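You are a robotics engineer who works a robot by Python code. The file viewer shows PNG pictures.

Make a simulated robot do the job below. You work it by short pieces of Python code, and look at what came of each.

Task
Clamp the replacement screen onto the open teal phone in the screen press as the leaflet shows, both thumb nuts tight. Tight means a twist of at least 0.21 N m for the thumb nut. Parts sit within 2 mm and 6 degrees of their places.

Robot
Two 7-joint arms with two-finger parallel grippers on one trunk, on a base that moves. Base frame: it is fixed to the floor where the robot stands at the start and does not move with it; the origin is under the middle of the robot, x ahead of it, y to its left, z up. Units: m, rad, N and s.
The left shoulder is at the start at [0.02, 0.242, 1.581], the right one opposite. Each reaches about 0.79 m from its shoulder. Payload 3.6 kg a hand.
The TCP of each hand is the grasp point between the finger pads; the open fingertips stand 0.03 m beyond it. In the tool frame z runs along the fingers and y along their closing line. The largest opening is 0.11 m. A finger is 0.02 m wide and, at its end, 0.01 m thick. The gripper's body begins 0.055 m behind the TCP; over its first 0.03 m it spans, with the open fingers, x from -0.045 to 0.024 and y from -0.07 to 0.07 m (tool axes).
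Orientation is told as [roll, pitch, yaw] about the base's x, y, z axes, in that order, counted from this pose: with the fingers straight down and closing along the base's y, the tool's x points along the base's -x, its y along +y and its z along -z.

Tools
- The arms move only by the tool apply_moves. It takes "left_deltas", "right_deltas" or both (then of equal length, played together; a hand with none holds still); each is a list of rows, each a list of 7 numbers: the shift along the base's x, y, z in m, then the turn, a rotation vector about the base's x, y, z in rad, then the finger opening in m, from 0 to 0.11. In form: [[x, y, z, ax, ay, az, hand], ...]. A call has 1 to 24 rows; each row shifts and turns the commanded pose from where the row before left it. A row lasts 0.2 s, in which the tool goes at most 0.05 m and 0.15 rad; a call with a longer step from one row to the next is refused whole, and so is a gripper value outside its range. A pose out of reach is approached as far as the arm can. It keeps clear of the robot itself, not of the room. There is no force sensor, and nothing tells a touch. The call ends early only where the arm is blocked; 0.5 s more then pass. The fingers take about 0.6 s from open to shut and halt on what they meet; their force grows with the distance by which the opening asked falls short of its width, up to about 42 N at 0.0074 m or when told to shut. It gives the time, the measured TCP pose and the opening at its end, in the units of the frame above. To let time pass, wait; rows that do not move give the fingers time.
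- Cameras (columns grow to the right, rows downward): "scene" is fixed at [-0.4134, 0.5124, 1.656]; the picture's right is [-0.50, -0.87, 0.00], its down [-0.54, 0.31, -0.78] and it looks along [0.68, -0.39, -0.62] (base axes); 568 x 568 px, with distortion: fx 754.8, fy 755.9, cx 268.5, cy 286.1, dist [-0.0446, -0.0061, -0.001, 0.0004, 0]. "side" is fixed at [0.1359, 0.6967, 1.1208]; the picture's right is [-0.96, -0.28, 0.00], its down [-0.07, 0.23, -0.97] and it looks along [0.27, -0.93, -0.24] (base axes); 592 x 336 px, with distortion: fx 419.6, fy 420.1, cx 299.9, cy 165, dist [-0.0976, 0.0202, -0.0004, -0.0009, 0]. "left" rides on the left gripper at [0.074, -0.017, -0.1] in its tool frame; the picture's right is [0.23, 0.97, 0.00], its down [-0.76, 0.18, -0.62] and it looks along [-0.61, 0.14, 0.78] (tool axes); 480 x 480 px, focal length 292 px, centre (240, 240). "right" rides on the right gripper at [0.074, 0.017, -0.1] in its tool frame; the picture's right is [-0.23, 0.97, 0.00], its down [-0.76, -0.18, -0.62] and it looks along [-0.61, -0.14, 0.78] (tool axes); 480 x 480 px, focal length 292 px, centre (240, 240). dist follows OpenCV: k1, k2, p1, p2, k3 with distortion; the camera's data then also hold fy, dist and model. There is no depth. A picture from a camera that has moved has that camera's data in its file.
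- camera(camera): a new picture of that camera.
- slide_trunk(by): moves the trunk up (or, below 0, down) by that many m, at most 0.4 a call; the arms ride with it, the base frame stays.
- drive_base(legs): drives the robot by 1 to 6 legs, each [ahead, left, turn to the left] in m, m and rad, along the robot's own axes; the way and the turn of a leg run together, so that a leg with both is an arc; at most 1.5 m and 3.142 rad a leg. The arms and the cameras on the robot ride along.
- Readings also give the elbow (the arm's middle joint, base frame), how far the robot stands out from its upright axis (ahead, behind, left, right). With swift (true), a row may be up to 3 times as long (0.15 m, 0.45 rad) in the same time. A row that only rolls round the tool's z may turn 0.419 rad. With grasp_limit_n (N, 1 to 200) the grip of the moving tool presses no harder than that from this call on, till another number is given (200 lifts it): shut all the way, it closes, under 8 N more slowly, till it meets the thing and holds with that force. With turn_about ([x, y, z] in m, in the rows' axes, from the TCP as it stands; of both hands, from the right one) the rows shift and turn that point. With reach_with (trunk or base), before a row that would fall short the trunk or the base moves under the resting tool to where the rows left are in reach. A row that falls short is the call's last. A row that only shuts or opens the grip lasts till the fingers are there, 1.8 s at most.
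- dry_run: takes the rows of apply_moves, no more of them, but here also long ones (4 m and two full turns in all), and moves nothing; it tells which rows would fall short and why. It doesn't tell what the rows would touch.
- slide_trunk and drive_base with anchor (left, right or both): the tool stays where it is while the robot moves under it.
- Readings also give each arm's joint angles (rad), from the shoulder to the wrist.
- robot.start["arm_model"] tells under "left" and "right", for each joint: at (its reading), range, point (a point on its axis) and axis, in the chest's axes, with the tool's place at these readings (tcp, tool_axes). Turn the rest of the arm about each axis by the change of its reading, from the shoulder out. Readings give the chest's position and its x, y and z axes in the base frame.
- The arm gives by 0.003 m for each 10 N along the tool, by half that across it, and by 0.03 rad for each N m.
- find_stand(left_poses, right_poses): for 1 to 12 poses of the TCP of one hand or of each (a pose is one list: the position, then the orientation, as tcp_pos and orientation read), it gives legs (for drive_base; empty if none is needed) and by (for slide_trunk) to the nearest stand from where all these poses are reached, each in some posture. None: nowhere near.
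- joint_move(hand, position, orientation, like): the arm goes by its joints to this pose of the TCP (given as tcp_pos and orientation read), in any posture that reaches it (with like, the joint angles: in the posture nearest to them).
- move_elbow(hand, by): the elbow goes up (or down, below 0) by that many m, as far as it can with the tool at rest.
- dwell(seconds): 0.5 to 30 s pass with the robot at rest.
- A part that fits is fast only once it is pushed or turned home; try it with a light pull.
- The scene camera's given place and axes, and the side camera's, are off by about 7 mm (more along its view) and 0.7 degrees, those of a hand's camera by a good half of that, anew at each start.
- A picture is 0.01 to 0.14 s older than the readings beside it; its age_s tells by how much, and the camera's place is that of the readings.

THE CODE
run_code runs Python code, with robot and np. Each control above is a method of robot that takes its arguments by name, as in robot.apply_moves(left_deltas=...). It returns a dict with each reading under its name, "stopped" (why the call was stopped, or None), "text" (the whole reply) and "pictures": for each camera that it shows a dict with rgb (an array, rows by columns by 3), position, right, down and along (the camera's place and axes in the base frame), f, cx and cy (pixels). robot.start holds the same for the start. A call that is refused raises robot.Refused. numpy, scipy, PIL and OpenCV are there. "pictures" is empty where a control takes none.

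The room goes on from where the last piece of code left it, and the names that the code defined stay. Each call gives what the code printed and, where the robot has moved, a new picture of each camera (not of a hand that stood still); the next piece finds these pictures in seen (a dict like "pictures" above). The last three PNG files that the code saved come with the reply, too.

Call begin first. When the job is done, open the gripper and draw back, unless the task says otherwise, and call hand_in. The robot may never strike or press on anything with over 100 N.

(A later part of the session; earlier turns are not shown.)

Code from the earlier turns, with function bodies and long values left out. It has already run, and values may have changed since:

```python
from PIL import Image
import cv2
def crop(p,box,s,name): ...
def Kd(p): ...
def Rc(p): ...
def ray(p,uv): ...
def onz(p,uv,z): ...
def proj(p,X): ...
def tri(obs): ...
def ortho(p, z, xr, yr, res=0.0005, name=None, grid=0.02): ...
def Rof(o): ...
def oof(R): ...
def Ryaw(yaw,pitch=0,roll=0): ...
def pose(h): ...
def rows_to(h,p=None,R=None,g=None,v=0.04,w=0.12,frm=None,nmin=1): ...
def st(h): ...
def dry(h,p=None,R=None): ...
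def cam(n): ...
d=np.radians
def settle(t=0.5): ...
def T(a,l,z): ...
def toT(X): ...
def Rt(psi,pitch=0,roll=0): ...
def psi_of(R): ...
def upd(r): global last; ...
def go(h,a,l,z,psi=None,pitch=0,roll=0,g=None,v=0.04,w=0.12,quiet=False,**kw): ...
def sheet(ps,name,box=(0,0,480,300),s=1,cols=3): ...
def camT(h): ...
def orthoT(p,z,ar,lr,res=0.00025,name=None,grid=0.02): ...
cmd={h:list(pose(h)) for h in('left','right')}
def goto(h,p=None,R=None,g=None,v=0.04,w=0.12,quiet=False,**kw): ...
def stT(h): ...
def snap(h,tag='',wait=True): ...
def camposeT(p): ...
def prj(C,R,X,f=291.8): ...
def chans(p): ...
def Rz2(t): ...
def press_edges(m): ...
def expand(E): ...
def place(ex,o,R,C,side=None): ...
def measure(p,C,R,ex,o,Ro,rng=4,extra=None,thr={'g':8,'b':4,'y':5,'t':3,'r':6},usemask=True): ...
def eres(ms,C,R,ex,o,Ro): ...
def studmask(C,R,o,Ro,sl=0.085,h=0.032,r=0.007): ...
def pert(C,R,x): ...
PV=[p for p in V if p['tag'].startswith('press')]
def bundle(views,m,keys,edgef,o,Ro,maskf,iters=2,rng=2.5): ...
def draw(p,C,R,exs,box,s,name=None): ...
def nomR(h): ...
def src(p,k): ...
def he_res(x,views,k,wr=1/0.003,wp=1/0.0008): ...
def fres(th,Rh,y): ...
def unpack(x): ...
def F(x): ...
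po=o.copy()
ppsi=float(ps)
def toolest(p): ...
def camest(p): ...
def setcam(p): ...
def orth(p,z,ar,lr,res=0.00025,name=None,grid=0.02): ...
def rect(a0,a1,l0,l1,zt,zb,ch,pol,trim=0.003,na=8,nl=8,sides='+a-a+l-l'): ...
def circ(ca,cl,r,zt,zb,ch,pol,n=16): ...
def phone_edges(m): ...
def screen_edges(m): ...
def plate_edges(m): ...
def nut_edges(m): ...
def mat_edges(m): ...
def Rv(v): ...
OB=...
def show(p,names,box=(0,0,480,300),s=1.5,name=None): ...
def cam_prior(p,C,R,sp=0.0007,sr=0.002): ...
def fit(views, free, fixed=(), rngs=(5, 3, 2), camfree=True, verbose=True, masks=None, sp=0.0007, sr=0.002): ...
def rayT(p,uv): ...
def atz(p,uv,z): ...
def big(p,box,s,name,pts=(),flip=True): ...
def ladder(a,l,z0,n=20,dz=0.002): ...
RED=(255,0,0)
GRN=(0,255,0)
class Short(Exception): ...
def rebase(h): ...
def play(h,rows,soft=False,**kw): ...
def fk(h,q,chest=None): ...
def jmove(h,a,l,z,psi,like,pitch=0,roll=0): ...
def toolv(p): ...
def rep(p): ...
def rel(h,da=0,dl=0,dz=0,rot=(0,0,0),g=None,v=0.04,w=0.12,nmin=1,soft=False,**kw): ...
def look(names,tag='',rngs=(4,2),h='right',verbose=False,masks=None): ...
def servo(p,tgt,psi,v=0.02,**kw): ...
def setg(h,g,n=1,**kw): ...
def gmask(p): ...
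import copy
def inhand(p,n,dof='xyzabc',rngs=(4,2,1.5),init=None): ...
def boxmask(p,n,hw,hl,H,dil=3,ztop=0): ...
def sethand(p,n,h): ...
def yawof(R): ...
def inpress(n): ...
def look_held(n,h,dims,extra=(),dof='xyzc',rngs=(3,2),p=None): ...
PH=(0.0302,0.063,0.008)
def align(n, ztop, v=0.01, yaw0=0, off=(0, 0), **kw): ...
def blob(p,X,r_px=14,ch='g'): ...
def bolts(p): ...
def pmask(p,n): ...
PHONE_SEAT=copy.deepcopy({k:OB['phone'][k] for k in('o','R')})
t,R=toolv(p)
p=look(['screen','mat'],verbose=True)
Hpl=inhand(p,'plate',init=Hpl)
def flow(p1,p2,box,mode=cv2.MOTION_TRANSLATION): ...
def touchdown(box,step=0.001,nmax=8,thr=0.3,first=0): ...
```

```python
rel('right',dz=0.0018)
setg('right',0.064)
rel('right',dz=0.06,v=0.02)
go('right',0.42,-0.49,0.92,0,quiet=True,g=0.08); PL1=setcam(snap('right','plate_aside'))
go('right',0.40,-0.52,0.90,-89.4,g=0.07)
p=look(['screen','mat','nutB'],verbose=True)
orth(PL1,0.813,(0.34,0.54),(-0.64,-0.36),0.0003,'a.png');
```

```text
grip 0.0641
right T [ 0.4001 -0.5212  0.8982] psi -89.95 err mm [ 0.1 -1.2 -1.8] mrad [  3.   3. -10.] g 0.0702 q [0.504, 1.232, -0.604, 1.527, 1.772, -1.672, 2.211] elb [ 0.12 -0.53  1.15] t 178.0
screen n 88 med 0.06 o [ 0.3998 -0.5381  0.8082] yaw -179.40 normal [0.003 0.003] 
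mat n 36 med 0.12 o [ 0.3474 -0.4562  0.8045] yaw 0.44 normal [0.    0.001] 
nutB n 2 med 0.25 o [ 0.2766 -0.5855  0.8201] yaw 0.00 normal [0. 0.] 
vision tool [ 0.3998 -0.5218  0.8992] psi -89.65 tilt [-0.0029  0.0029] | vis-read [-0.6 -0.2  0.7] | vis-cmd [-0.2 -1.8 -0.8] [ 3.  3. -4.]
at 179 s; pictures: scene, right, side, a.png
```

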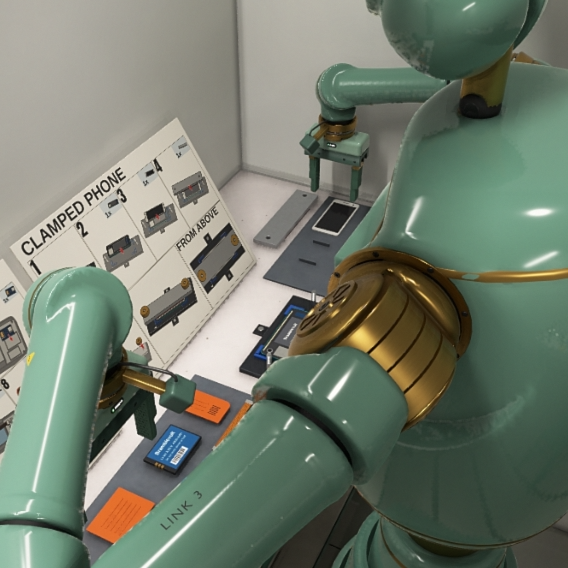

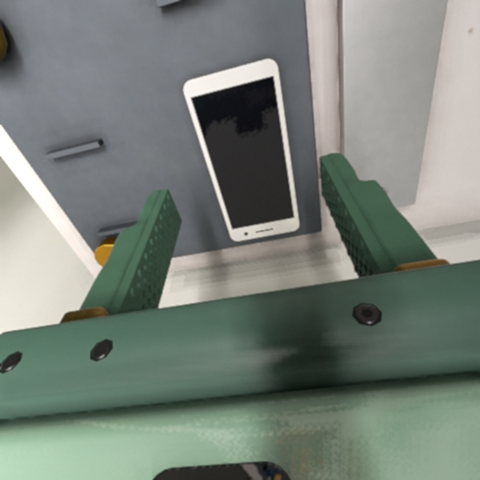

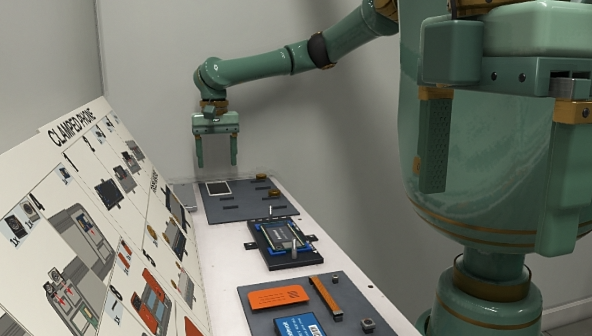

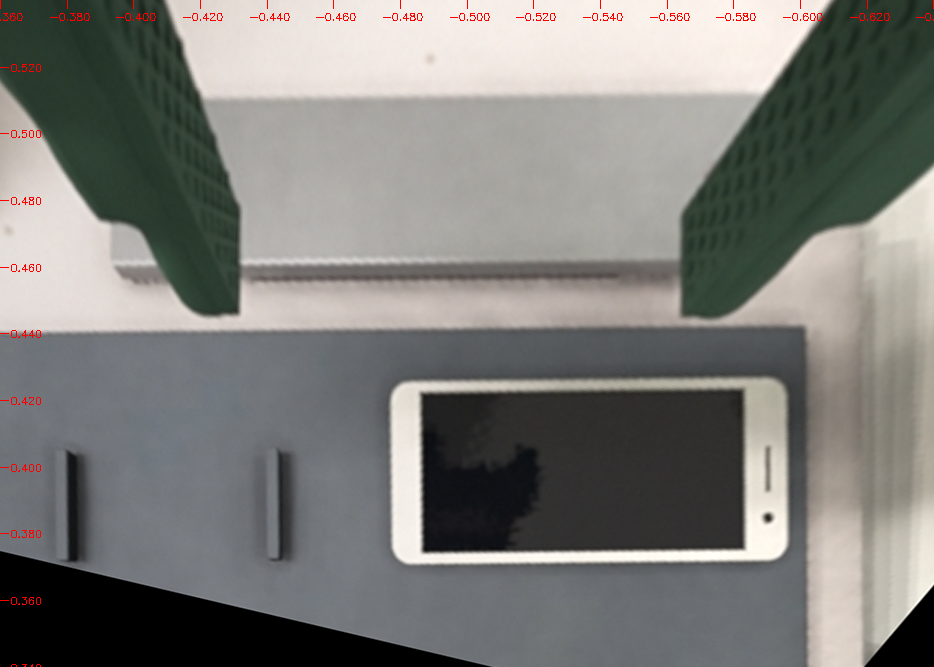

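```python
servo(p,[0.3998,-0.539,0.848],-89.4,v=0.02,g=0.067)
p=look(['screen','mat'])
servo(p,[0.3998,-0.539,0.838],-89.4,v=0.004)
p=look(['screen','mat'])
def scr_scale(p):
    # fine height gauge: pure-vision pose from the screen's edges
    q=dict(p); fit([q],{},['screen'],rngs=(2,),verbose=False,sp=0.01,sr=0.002); return toolv(q)[0]
for k in range(6):
    z0=scr_scale(p); rel('right',dz=-0.001); p=setcam(snap('right','td')); fit([p],{},['screen','mat'],rngs=(3,2),verbose=False); z1=scr_scale(p)
    print('cmd %.4f read %.4f'%(cmd['right'][0][2],p['tp'][2]),z1,'dz %.2f'%((z1-z0)[2]*1000))
    if (z0-z1)[2]<0.0004: break
```

```text
vision tool [ 0.3992 -0.5383  0.8479] psi -89.15 tilt [ 0.     -0.0024] | vis-read [-0.6 -1.  -0.5] | vis-cmd [-0.8 -1.1 -0.9] [ 0.  3. -0.]
vision tool [ 0.4005 -0.5385  0.8374] psi -89.41 tilt [0.0024 0.0004] | vis-read [-1.1 -0.4 -0.4] | vis-cmd [-0.2 -0.5 -1.5] [ 1.  1. -0.]
cmd 0.8379 read 0.8371 [ 0.4008 -0.5387  0.8371] dz -0.42
cmd 0.8369 read 0.8356 [ 0.4005 -0.5391  0.8361] dz -0.99
cmd 0.8359 read 0.8351 [ 0.4008 -0.5391  0.8357] dz -0.40
cmd 0.8349 read 0.8342 [ 0.4005 -0.5396  0.8352] dz -0.50
cmd 0.8339 read 0.8342 [ 0.4006 -0.5396  0.8352] dz -0.01
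at 186 s; pictures: scene, right, side
```

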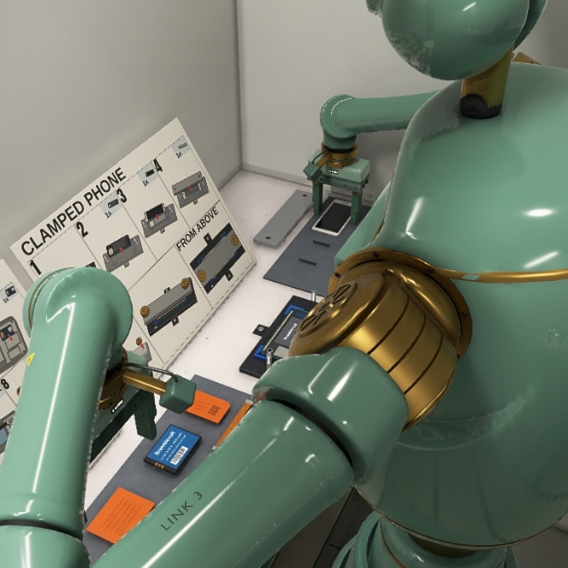

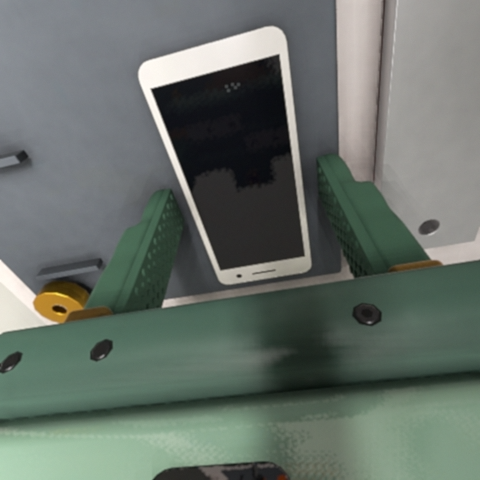

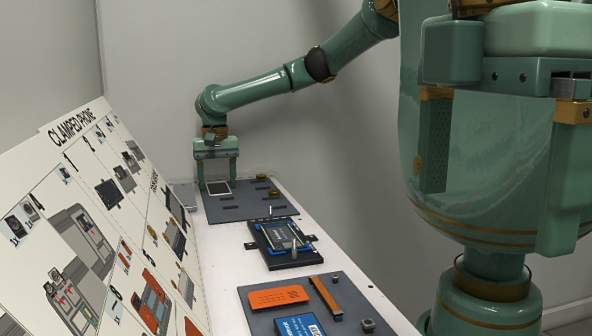

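```python
rel('right',da=-0.0006,dz=0.0021)
p=look(['screen','mat']); print(scr_scale(p))
setg('right',0.0,grasp_limit_n=12)
p=look(['screen','mat']); t,R=toolv(p); Hsc=(R.T@(OB['screen']['o']-t),R.T@OB['screen']['R']); print(Hsc); SCg=p
rel('right',dz=0.012,v=0.003)
p=setcam(snap('right','held')); Hsc=inhand(p,'screen',init=Hsc); stT('right')
```

```text
vision tool [ 0.4002 -0.5398  0.835 ] psi -89.47 tilt [0.0018 0.0006] | vis-read [-0.5 -1.1  0.5] | vis-cmd [ 0.1 -1.9 -0.9] [ 1.  1. -1.]
[ 0.4002 -0.5398  0.8352]
grip 0.0551
vision tool [ 0.3997 -0.5394  0.835 ] psi -89.50 tilt [0.0015 0.0001] | vis-read [-1.2 -1.   0.5] | vis-cmd [-0.4 -1.5 -0.9] [ 1.  1. -2.]
(array([0.0013, 0.0001, 0.0268]), array([[-0.0018, -1.    ,  0.0035],
       [-1.    ,  0.0018,  0.0045],
       [-0.0045, -0.0035, -1.    ]]))
screen in hand [ 1.37  0.15 26.78] axes [ 0.0043  0.0047 -1.    ] [-1.      0.0016 -0.0043]
right T [ 0.4006 -0.5369  0.8477] psi -89.44 err mm [ 0.6  1.  -0.3] mrad [ 0.  4. -1.] g 0.055 q [0.475, 1.138, -0.611, 1.358, 1.667, -1.559, 2.054] elb [ 0.13 -0.52  1.12] t 190.9
at 191 s; pictures: scene, right, side
```

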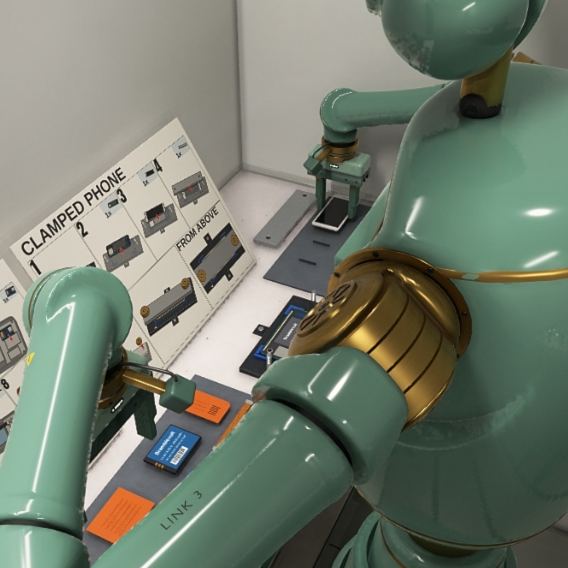

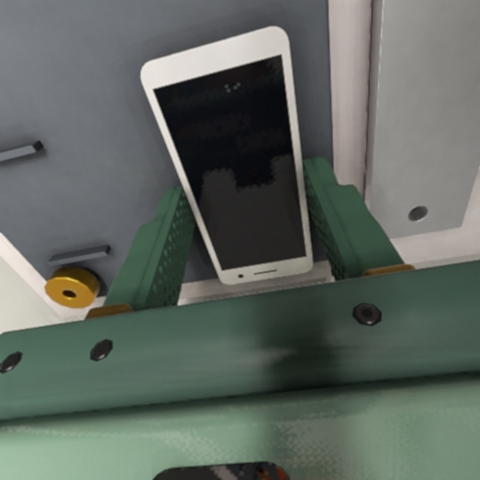

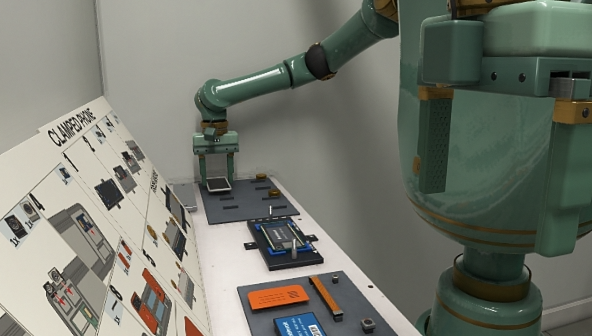

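```python
rel('right',dz=0.045,v=0.015)
go('right',0.385,-0.47,0.90,-75,v=0.025,w=0.08,quiet=True)
go('right',0.36,-0.34,0.90,0,v=0.025,w=0.1,quiet=True)
go('right',0.3233,-0.177,0.895,90.4,v=0.025,w=0.1)
OB['phone'].update(copy.deepcopy(PHONE_SEAT)); OB['phone']['R']=Rz2(d(0.48))
SC=(0.0285,0.061,0.004)
Hsc=(Hsc[0],np.array([[0,-1,0],[-1,0,0],[0,0,-1.]]))
p,Hsc=look_held('screen',Hsc,SC,extra=[('phone',*PH)])
```

```text
right T [ 0.3219 -0.1766  0.8948] psi 90.30 err mm [-1.4  0.4 -0.2] mrad [ 1. -3. -2.] g 0.055 q [0.618, 0.714, -0.991, 2.208, 1.655, -2.257, 0.398] elb [ 0.19 -0.43  1.04] t 200.1
press n 45 med 0.08 o [ 0.3233 -0.178   0.8109] yaw 0.43 normal [0. 0.] 
vision tool [ 0.323  -0.1774  0.8951] psi 90.15 tilt [0.0028 0.0015] | vis-read [ 0.4 -0.4  0.4] | vis-cmd [-0.3 -0.4  0.1] [ 1. -3. -4.]
screen in hand [ 1.49  0.14 26.25] axes [ 0. -0. -1.] [-1.      0.0012 -0.    ]
screen in press frame mm [-0.34 -0.92 57.98] yaw -0.21 normal [-0.0028 -0.0014]
at 201 s; pictures: scene, right, side
```

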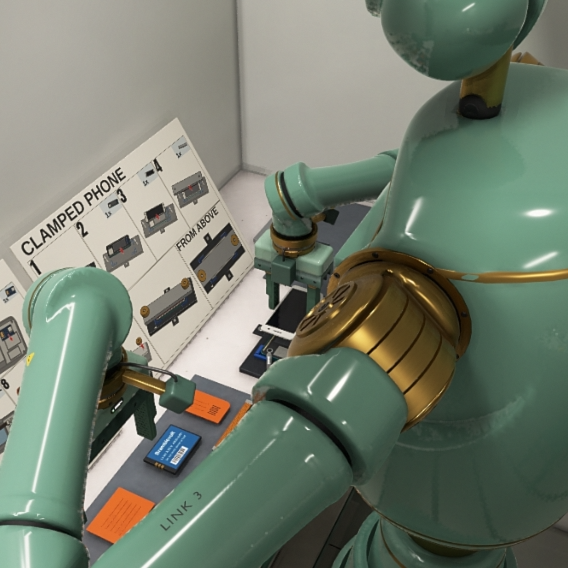

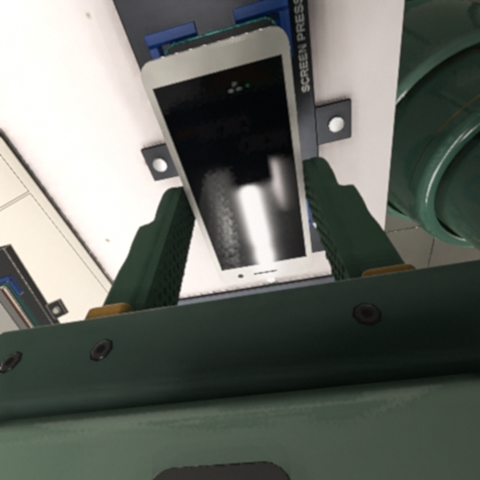

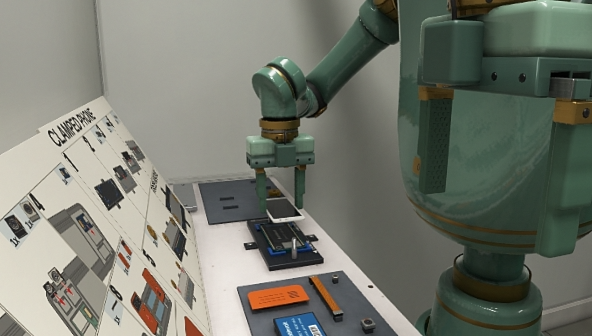

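```python
align('screen',0.018,v=0.01,off=(-0.0002,-0.0002))
p,Hsc=look_held('screen',Hsc,SC,extra=[('phone',*PH)])
align('screen',0.0132,v=0.003,off=(-0.0002,-0.0002))
p,Hsc=look_held('screen',Hsc,SC,extra=[('phone',*PH)])
show(p,[],(60,0,420,300),3.5,'a.png');
```

```text
move mm [  0.13   0.72 -39.98] yaw 0.21
press n 69 med 0.24 o [ 0.3233 -0.178   0.8109] yaw 0.43 normal [0. 0.] 
vision tool [ 0.3228 -0.1759  0.8559] psi 90.71 tilt [0.002  0.0001] | vis-read [0.  0.8 0.9] | vis-cmd [-0.6  0.4  0.9] [ 0. -2.  2.]
screen in hand [ 1.26  0.13 26.66] axes [ 0. -0. -1.] [-1.     0.002 -0.   ]
screen in press frame mm [-0.5   0.83 18.38] yaw 0.39 normal [-0.002  -0.0001]
move mm [ 0.32 -1.02 -5.18] yaw -0.39
press n 67 med 0.33 o [ 0.3233 -0.178   0.8109] yaw 0.43 normal [0. 0.] 
vision tool [ 0.323  -0.1771  0.8513] psi 90.19 tilt [0.0017 0.0011] | vis-read [-0.   0.8  0.7] | vis-cmd [-0.8  0.2  1.5] [ 1. -2. -1.]
screen in hand [ 1.26  0.14 26.64] axes [ 0. -0. -1.] [-1.      0.0025 -0.    ]
screen in press frame mm [-0.4  -0.38 13.8 ] yaw -0.10 normal [-0.0017 -0.0011]
at 204 s; pictures: scene, right, side, a.png
```

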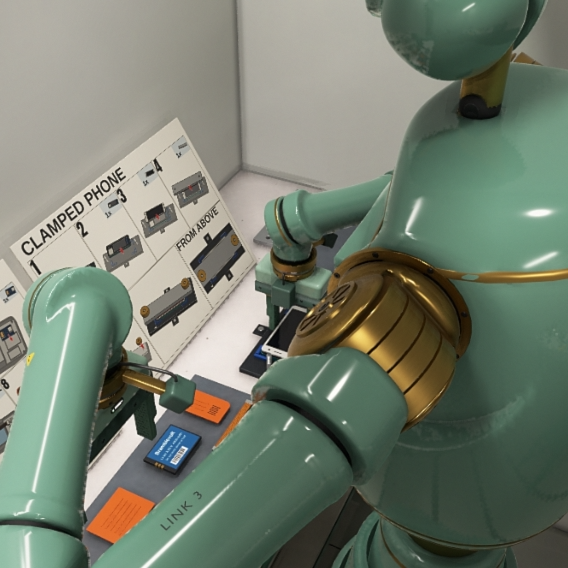

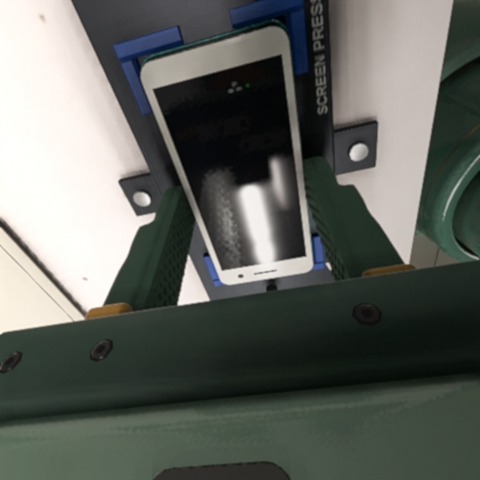

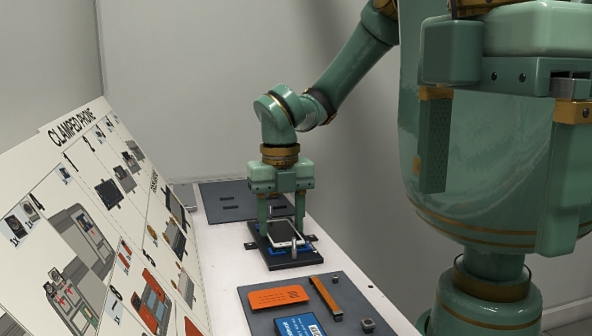

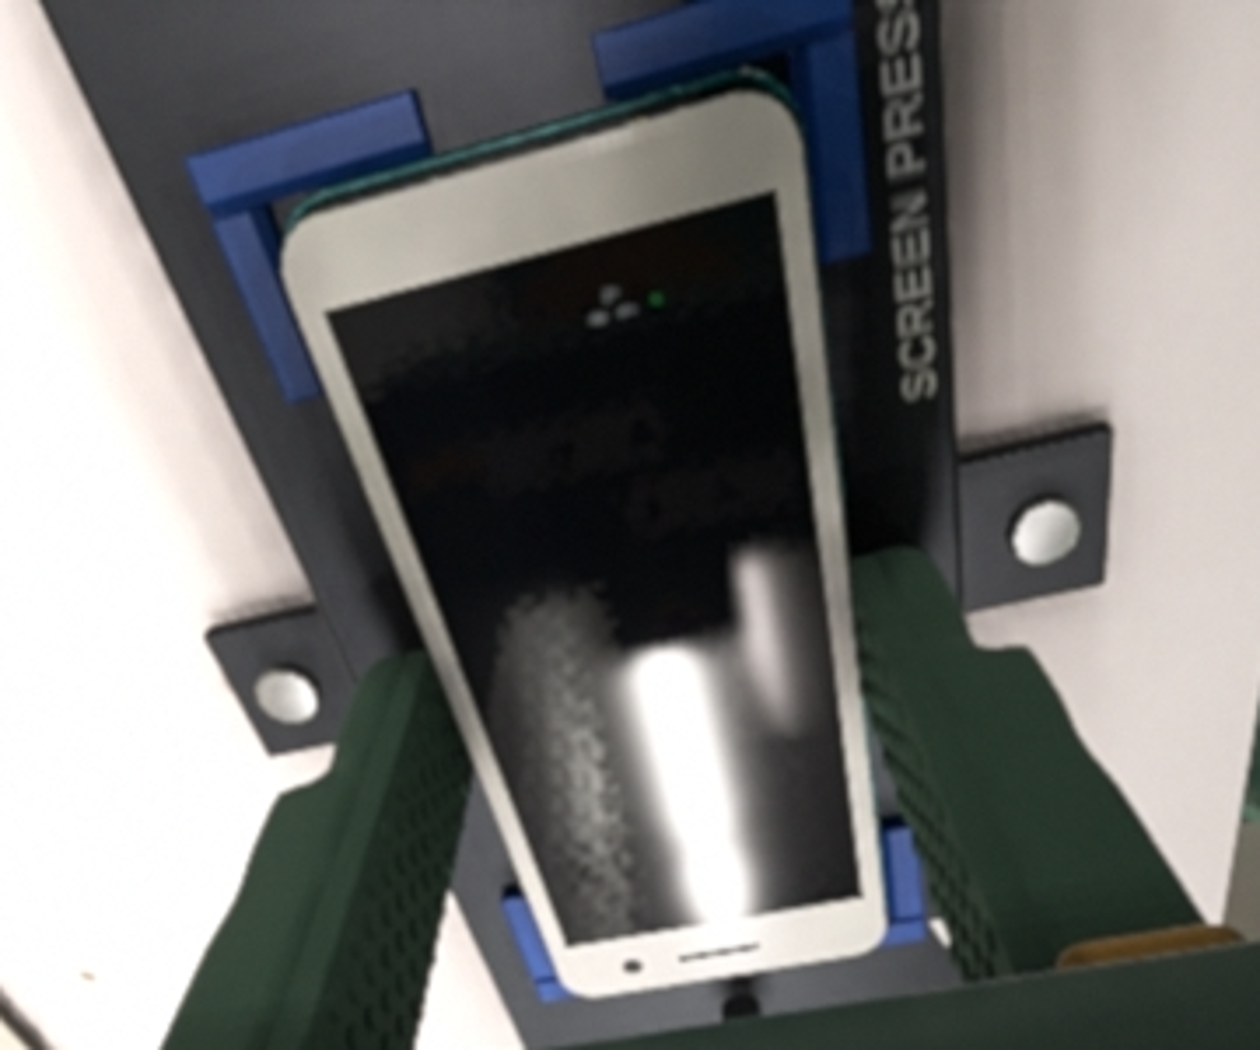

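```python
def bsp(p): b=bolts(p); return np.linalg.norm(b[0]-b[1])
s0=bsp(p)
for k in range(7):
    o,_=Rz2(ppsi).T@(OB['screen']['o']-po),0
    rel('right',da=-0.5*(o[0]+0.0002) if k<3 else 0,dl=-0.5*(o[1]+0.0002) if k<3 else 0,dz=-0.001)
    p,Hsc=look_held('screen',Hsc,SC,extra=[('phone',*PH)]); s1=bsp(p); print('>>',k,'cmd %.4f'%cmd['right'][0][2],'spacing %.2f d %.2f'%(s1,s1-s0))
    if s1-s0<0.3 and k>=2: break
    s0=s1
show(p,[],(60,0,420,300),3.5,'a.png');
```

```text
press n 65 med 0.23 o [ 0.3233 -0.178   0.8109] yaw 0.43 normal [0. 0.] 
vision tool [ 0.3233 -0.1763  0.8501] psi 90.16 tilt [0.0015 0.0012] | vis-read [-0.4  1.1  0.1] | vis-cmd [-0.6  0.9  1.2] [ 1. -2. -1.]
screen in hand [ 1.21  0.12 26.7 ] axes [ 0. -0. -1.] [-1.      0.0019 -0.    ]
screen in press frame mm [-0.06  0.46 12.47] yaw -0.16 normal [-0.0015 -0.0012]
>> 0 cmd 0.8488 spacing 223.99 d 2.59
press n 65 med 0.28 o [ 0.3233 -0.178   0.8109] yaw 0.43 normal [0. 0.] 
vision tool [ 0.3236 -0.1762  0.8486] psi 90.15 tilt [0.0013 0.0012] | vis-read [-0.3  0.2  0.8] | vis-cmd [-0.2  1.4  0.7] [ 1. -1. -1.]
screen in hand [ 1.21  0.12 26.69] axes [ 0. -0. -1.] [-1.      0.0019 -0.    ]
screen in press frame mm [ 0.23  0.58 10.98] yaw -0.17 normal [-0.0013 -0.0012]
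>> 1 cmd 0.8478 spacing 225.70 d 1.71
press n 68 med 0.31 o [ 0.3233 -0.178   0.8109] yaw 0.43 normal [0. 0.] 
vision tool [ 0.323  -0.1766  0.8475] psi 90.20 tilt [ 0.0015 -0.0001] | vis-read [0.4 0.9 0.8] | vis-cmd [-0.5  1.3  0.6] [-0. -1. -0.]
screen in hand [ 1.22  0.11 26.66] axes [ 0. -0. -1.] [-1.      0.0011 -0.    ]
screen in press frame mm [-0.29  0.09  9.92] yaw -0.17 normal [-0.0015  0.0001]
>> 2 cmd 0.8468 spacing 226.22 d 0.52
press n 67 med 0.29 o [ 0.3233 -0.178   0.8109] yaw 0.43 normal [0. 0.] 
vision tool [ 0.3232 -0.1766  0.8475] psi 90.20 tilt [ 0.0008 -0.    ] | vis-read [0.4 0.9 0.8] | vis-cmd [-0.4  1.4  1.6] [-0. -1. -0.]
screen in hand [ 1.23  0.1  26.66] axes [ 0. -0. -1.] [-1.      0.0013 -0.    ]
screen in press frame mm [-0.16  0.16  9.9 ] yaw -0.16 normal [-0.0008  0.    ]
>> 3 cmd 0.8458 spacing 226.42 d 0.21
at 207 s; pictures: scene, right, side, a.png
```

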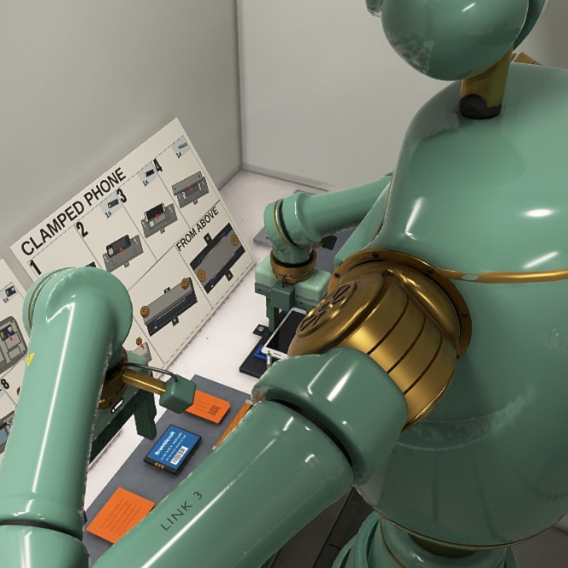

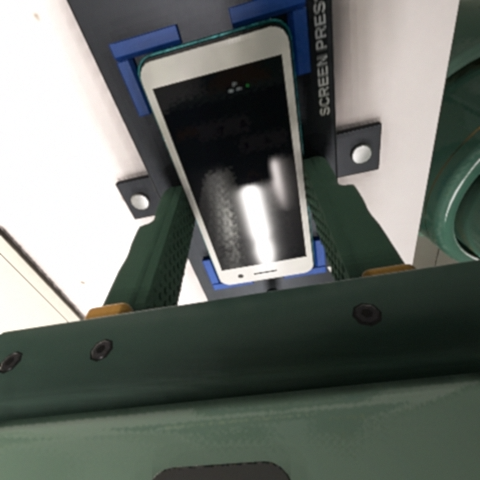

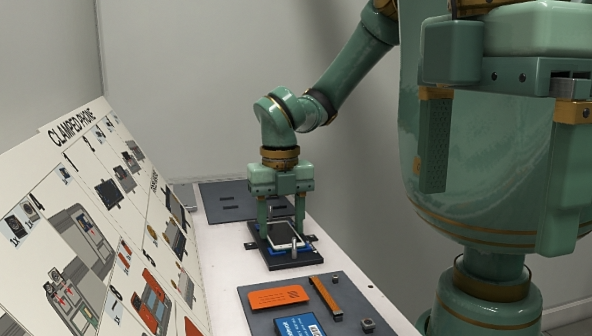

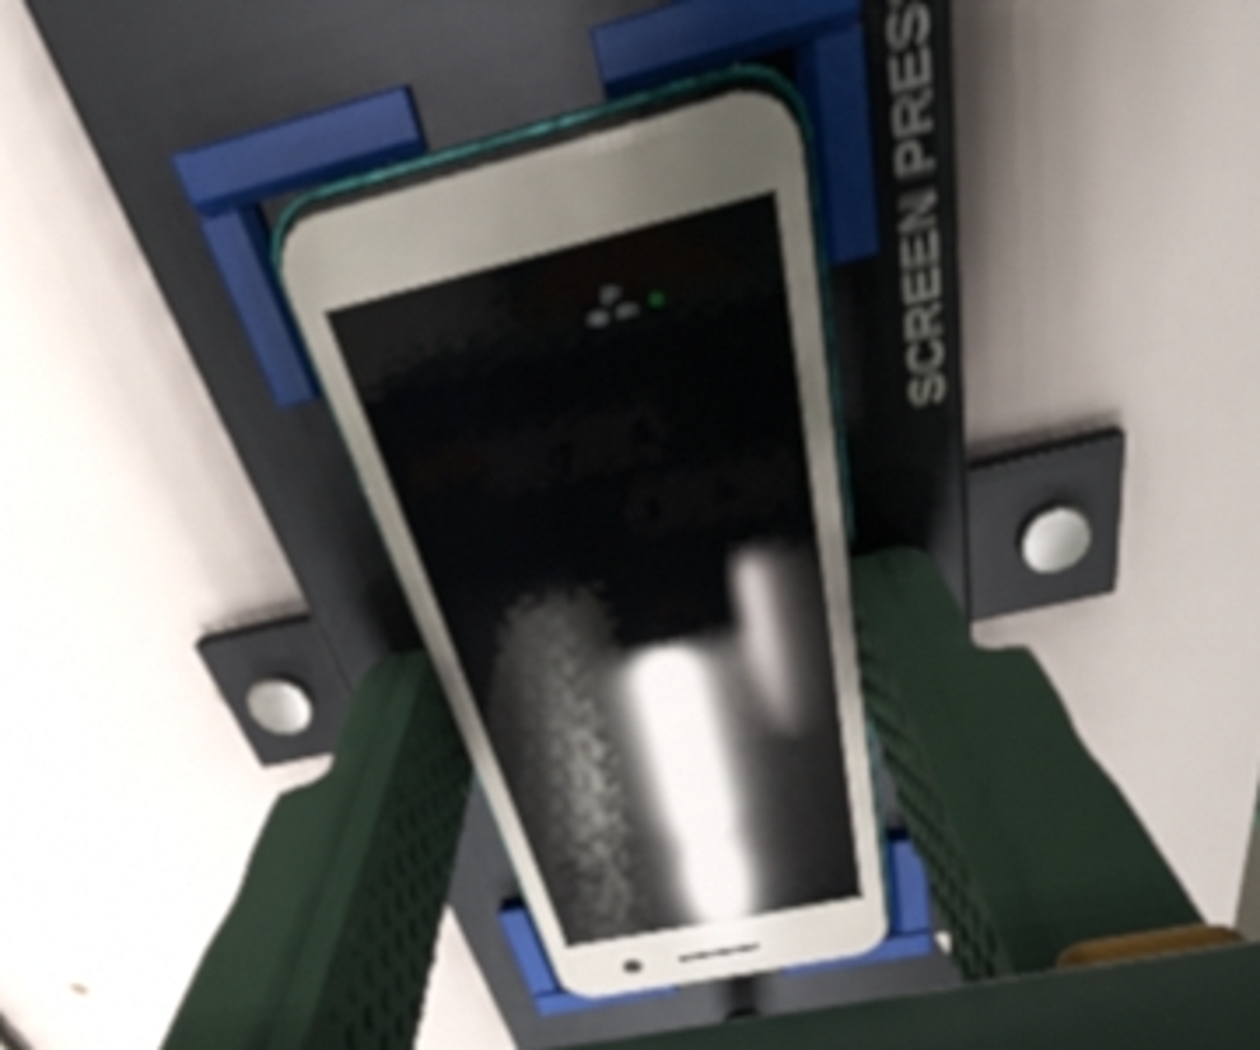

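```python
rel('right',dz=0.0013)
setg('right',0.066)
p=setcam(snap('right','rel'))
rel('right',dz=0.05,v=0.015)
SV=[setcam(snap('right','screen_in'))]
go('right',0.3233,-0.178,0.90,180,g=0.11); SV.append(setcam(snap('right','screen_in')))
go('right',0.3233,-0.178,0.90,90,quiet=True)
go('right',0.3233,-0.178,0.90,0); SV.append(setcam(snap('right','screen_in')))
def pmask(p,n):
    M=studmask(p['C'],p['R'],po,Rz2(ppsi),0.084,0.037,0.006)
    return (M|boxmask(p,'phone',*PH,ztop=0.004)) if n=='press' else M
fit(SV,{'screen':('xyzabc',[])},['press'],rngs=(3,2),masks=pmask); inpress('screen')
show(SV[2],[],(40,0,460,260),3.4,'a.png');show(SV[1],[],(40,0,460,260),3.4,'b.png');
```

```text
grip 0.0662
right T [ 0.322  -0.1758  0.8996] psi -180.36 err mm [-1.3  2.2 -0.4] mrad [-2.  2. -6.] g 0.1101 q [0.576, 0.684, -0.93, 2.211, 1.696, -2.344, -1.134] elb [ 0.18 -0.42  1.03] t 214.2
right T [ 0.323  -0.1768  0.9001] psi -0.46 err mm [-0.3  1.2  0.1] mrad [-5.  2. -8.] g 0.1101 q [0.695, 0.738, -1.065, 2.211, 1.674, -2.21, 1.997] elb [ 0.2  -0.43  1.05] t 221.0
screen n 262 med 0.14 o [ 0.3231 -0.1785  0.8194] yaw 0.49 normal [-0.003 -0.002] 
press n 350 med 0.14 o [ 0.3233 -0.178   0.8109] yaw 0.43 normal [0. 0.] 
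screen in press frame mm [-0.15 -0.54  8.47] yaw 0.06 normal [-0.0027 -0.0017]
at 221 s; pictures: scene, right, side, a.png, b.png
```

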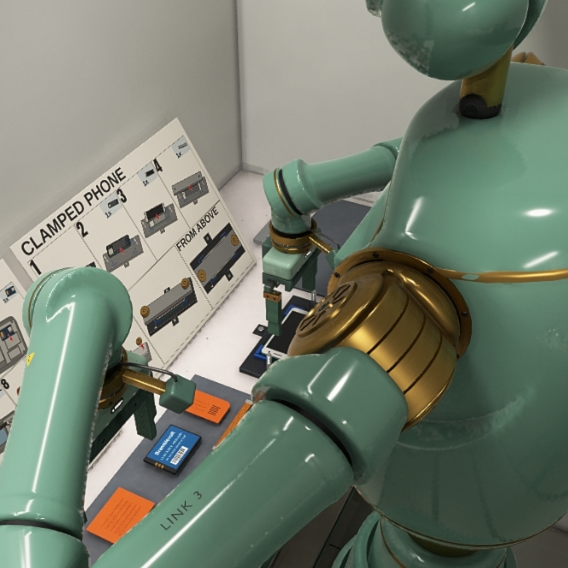

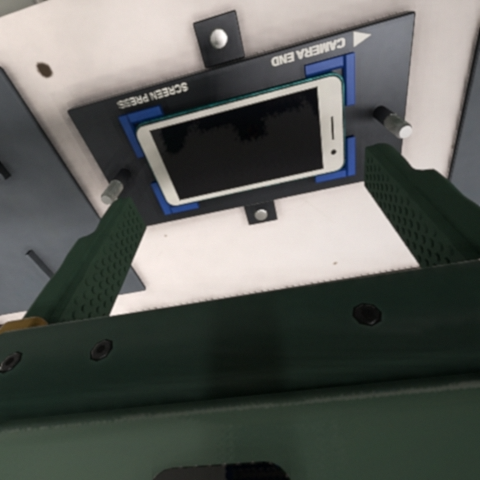

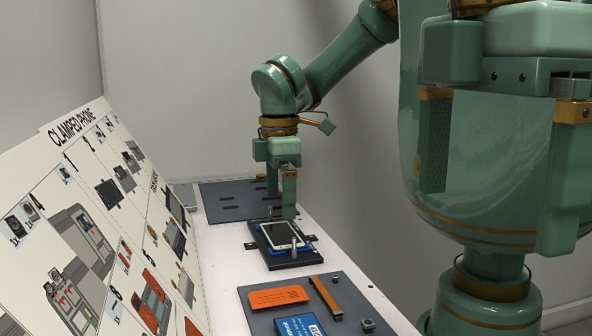

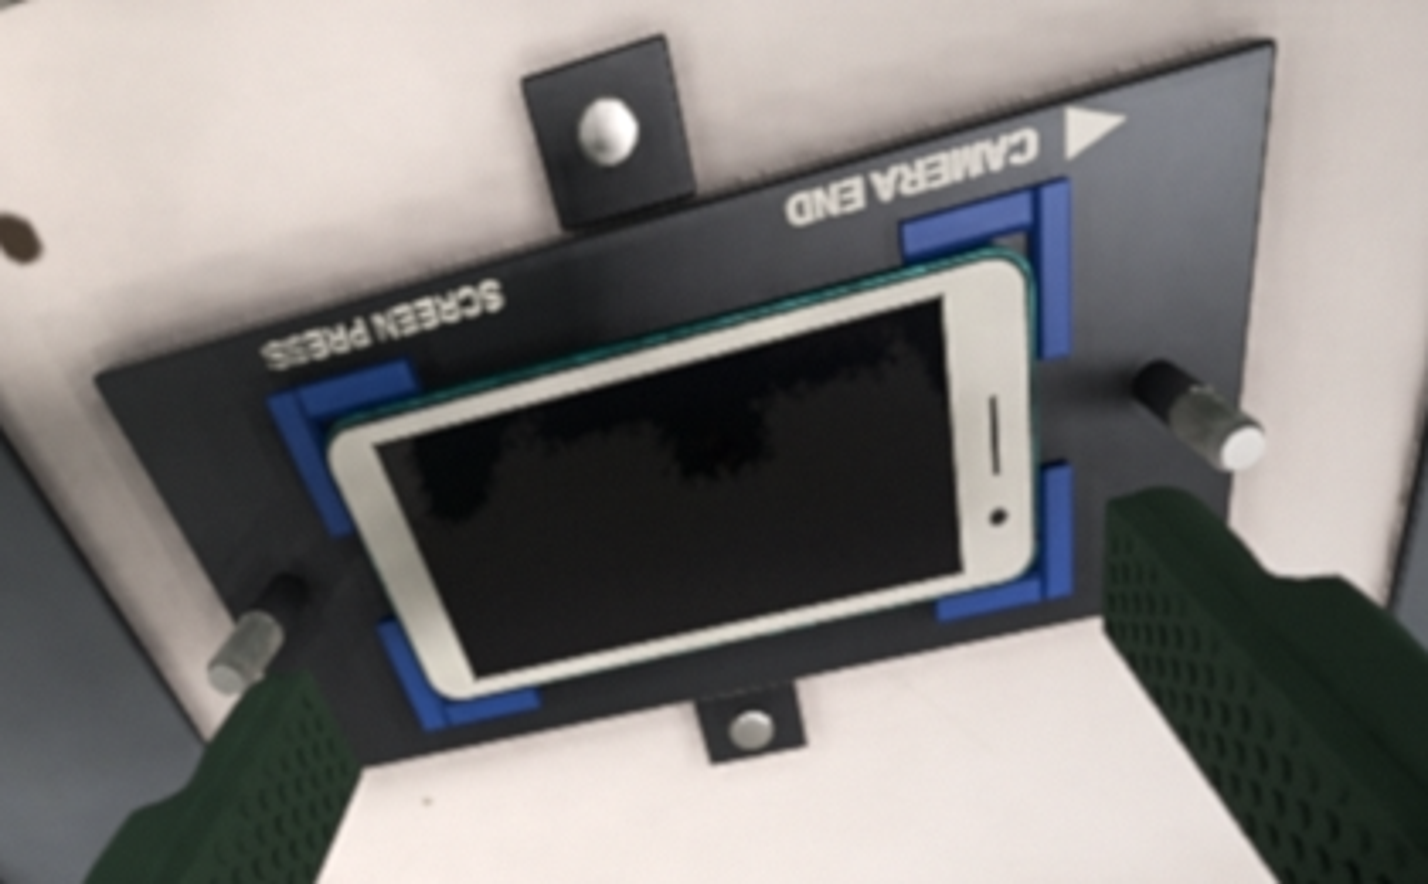

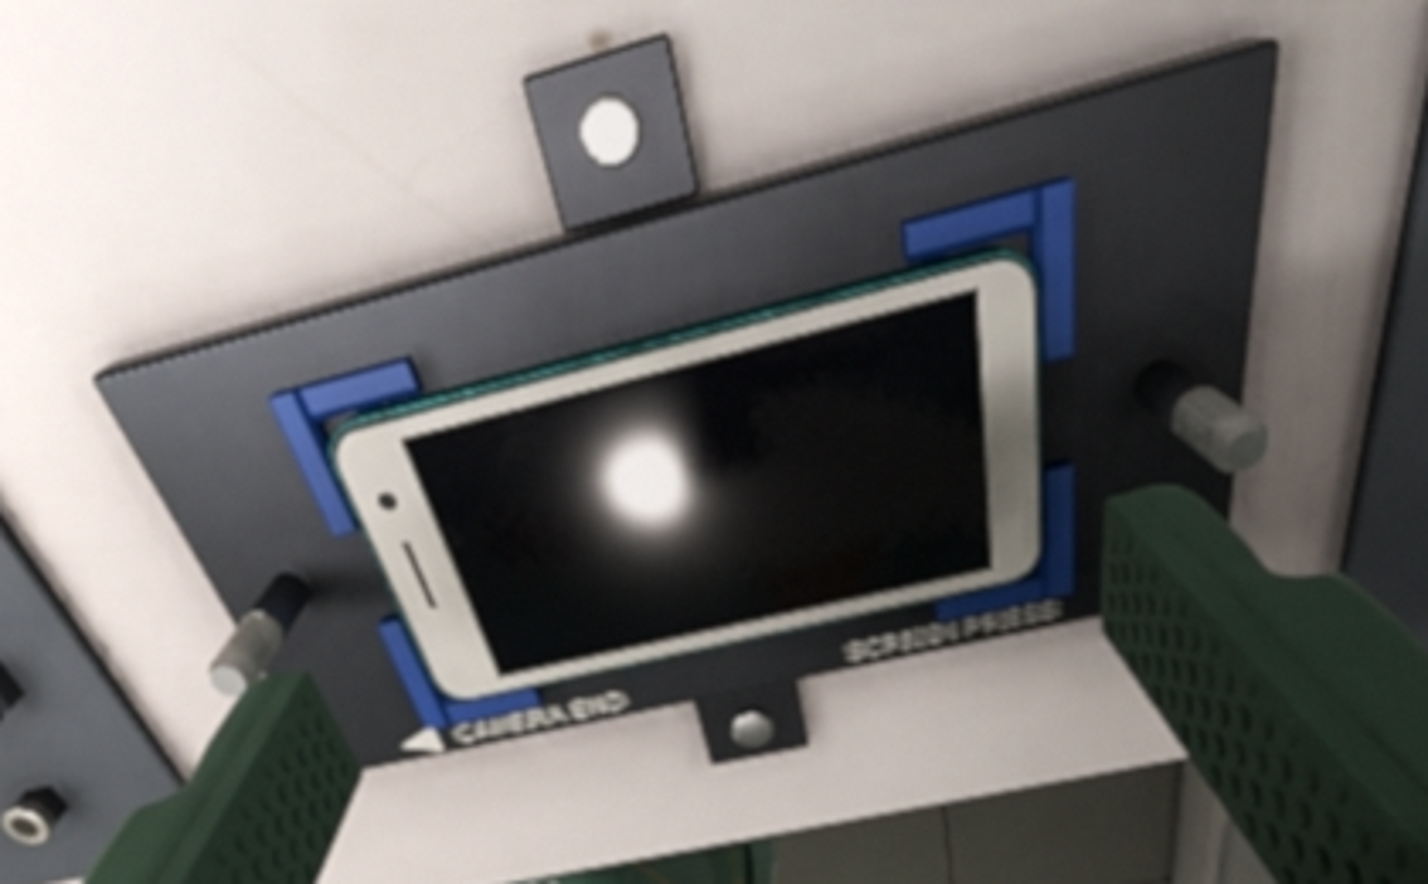

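```python
SCREEN_SEAT=copy.deepcopy({k:OB['screen'][k] for k in('o','R')})
for p in PV: setcam(p); p.pop('mask',None)
for p in PV: fit([p],{},['press'],rngs=(4,2),verbose=False)
def ring(c,r,n=16): t=np.arange(n)*2*np.pi/n; return np.array(c)+np.c_[r*np.cos(t),r*np.sin(t),0*t]
def PW(X): return po+np.asarray(X)@Rz2(ppsi).T
def patch(p,X,pts,half=20,s=7):
    u=prj(p['C'],p['R'],np.array(X)); x0,y0=int(u[0])-half,int(u[1])-half
    return big(p,(x0,y0,x0+2*half,y0+2*half),s,None,pts,flip=False)
def grid_(ims,cols,name):
    while len(ims)%cols: ims.append(np.zeros_like(ims[0]))
    Image.fromarray(np.vstack([np.hstack(ims[i:i+cols]) for i in range(0,len(ims),cols)])).save(name)
ims=[]
for s_ in(1,-1):
    for i in(0,1,3,4,5,8,10,15,17,7):
        p=PV[i]; c=[0,s_*0.084,0.0366]
        ims.append(patch(p,PW([0,s_*0.084,0.028]),[(PW(ring(c,0.003)),RED),(PW(ring([0,s_*0.084,0.016],0.004)),GRN)]))
grid_(ims,5,'a.png')
```

```text
at 221 s; pictures: a.png
```

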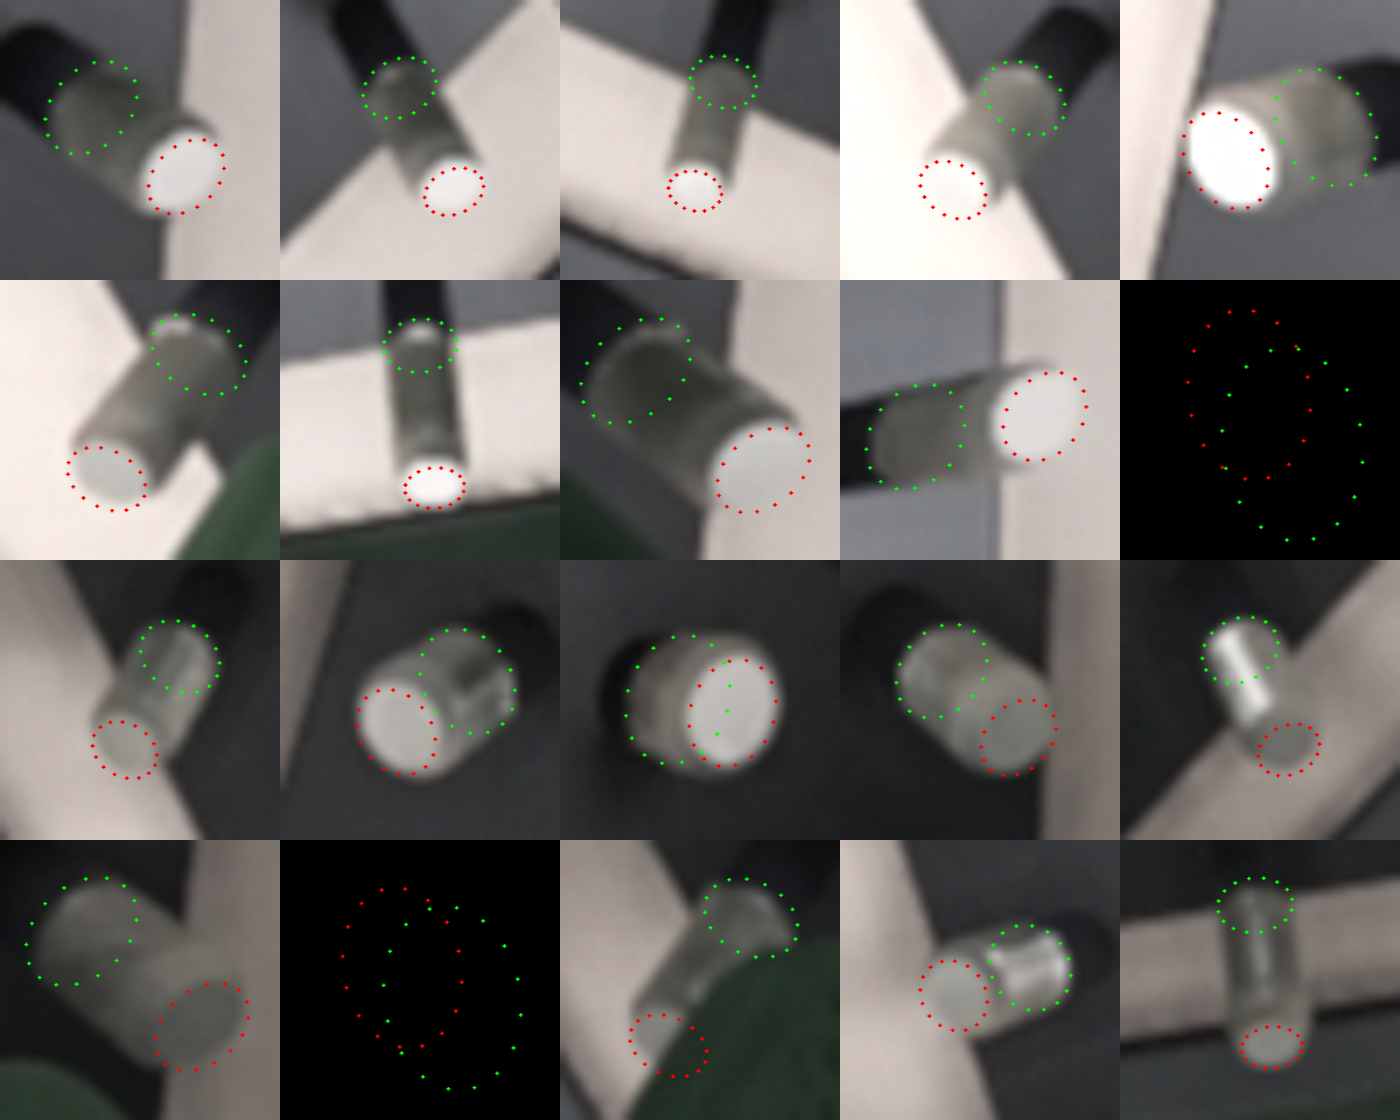

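```python
go('right',0.40,-0.38,0.92,0,quiet=True)
go('right',0.50,-0.492,0.92,0); Q1=setcam(snap('right','plate2'))
go('right',0.486,-0.49,0.90,90.4,g=0.07); Q2=setcam(snap('right','plate2'))
OB['plate']['o']=np.array([0.4858,-0.4918,0.813]); OB['plate']['R']=Rz2(d(0.45))
Image.fromarray(np.vstack([show(q,['plate'],(0,0,480,280),2.8) for q in(Q1,Q2)])).save('a.png')
```

```text
right T [ 0.4982 -0.4925  0.9186] psi -0.28 err mm [-1.8 -0.5 -1.4] mrad [ 2.  5. -5.] g 0.1101 q [0.855, 0.892, -0.632, 1.18, 1.686, -1.963, 0.681] elb [ 0.21 -0.48  1.12] t 224.4
right T [ 0.4852 -0.4892  0.8989] psi 90.19 err mm [-0.8  0.8 -1.1] mrad [-1.  5. -4.] g 0.0712 q [0.773, 0.897, -0.588, 1.22, 1.646, -1.925, -0.909] elb [ 0.2  -0.48  1.1 ] t 228.4
at 229 s; pictures: scene, right, side, a.png
```

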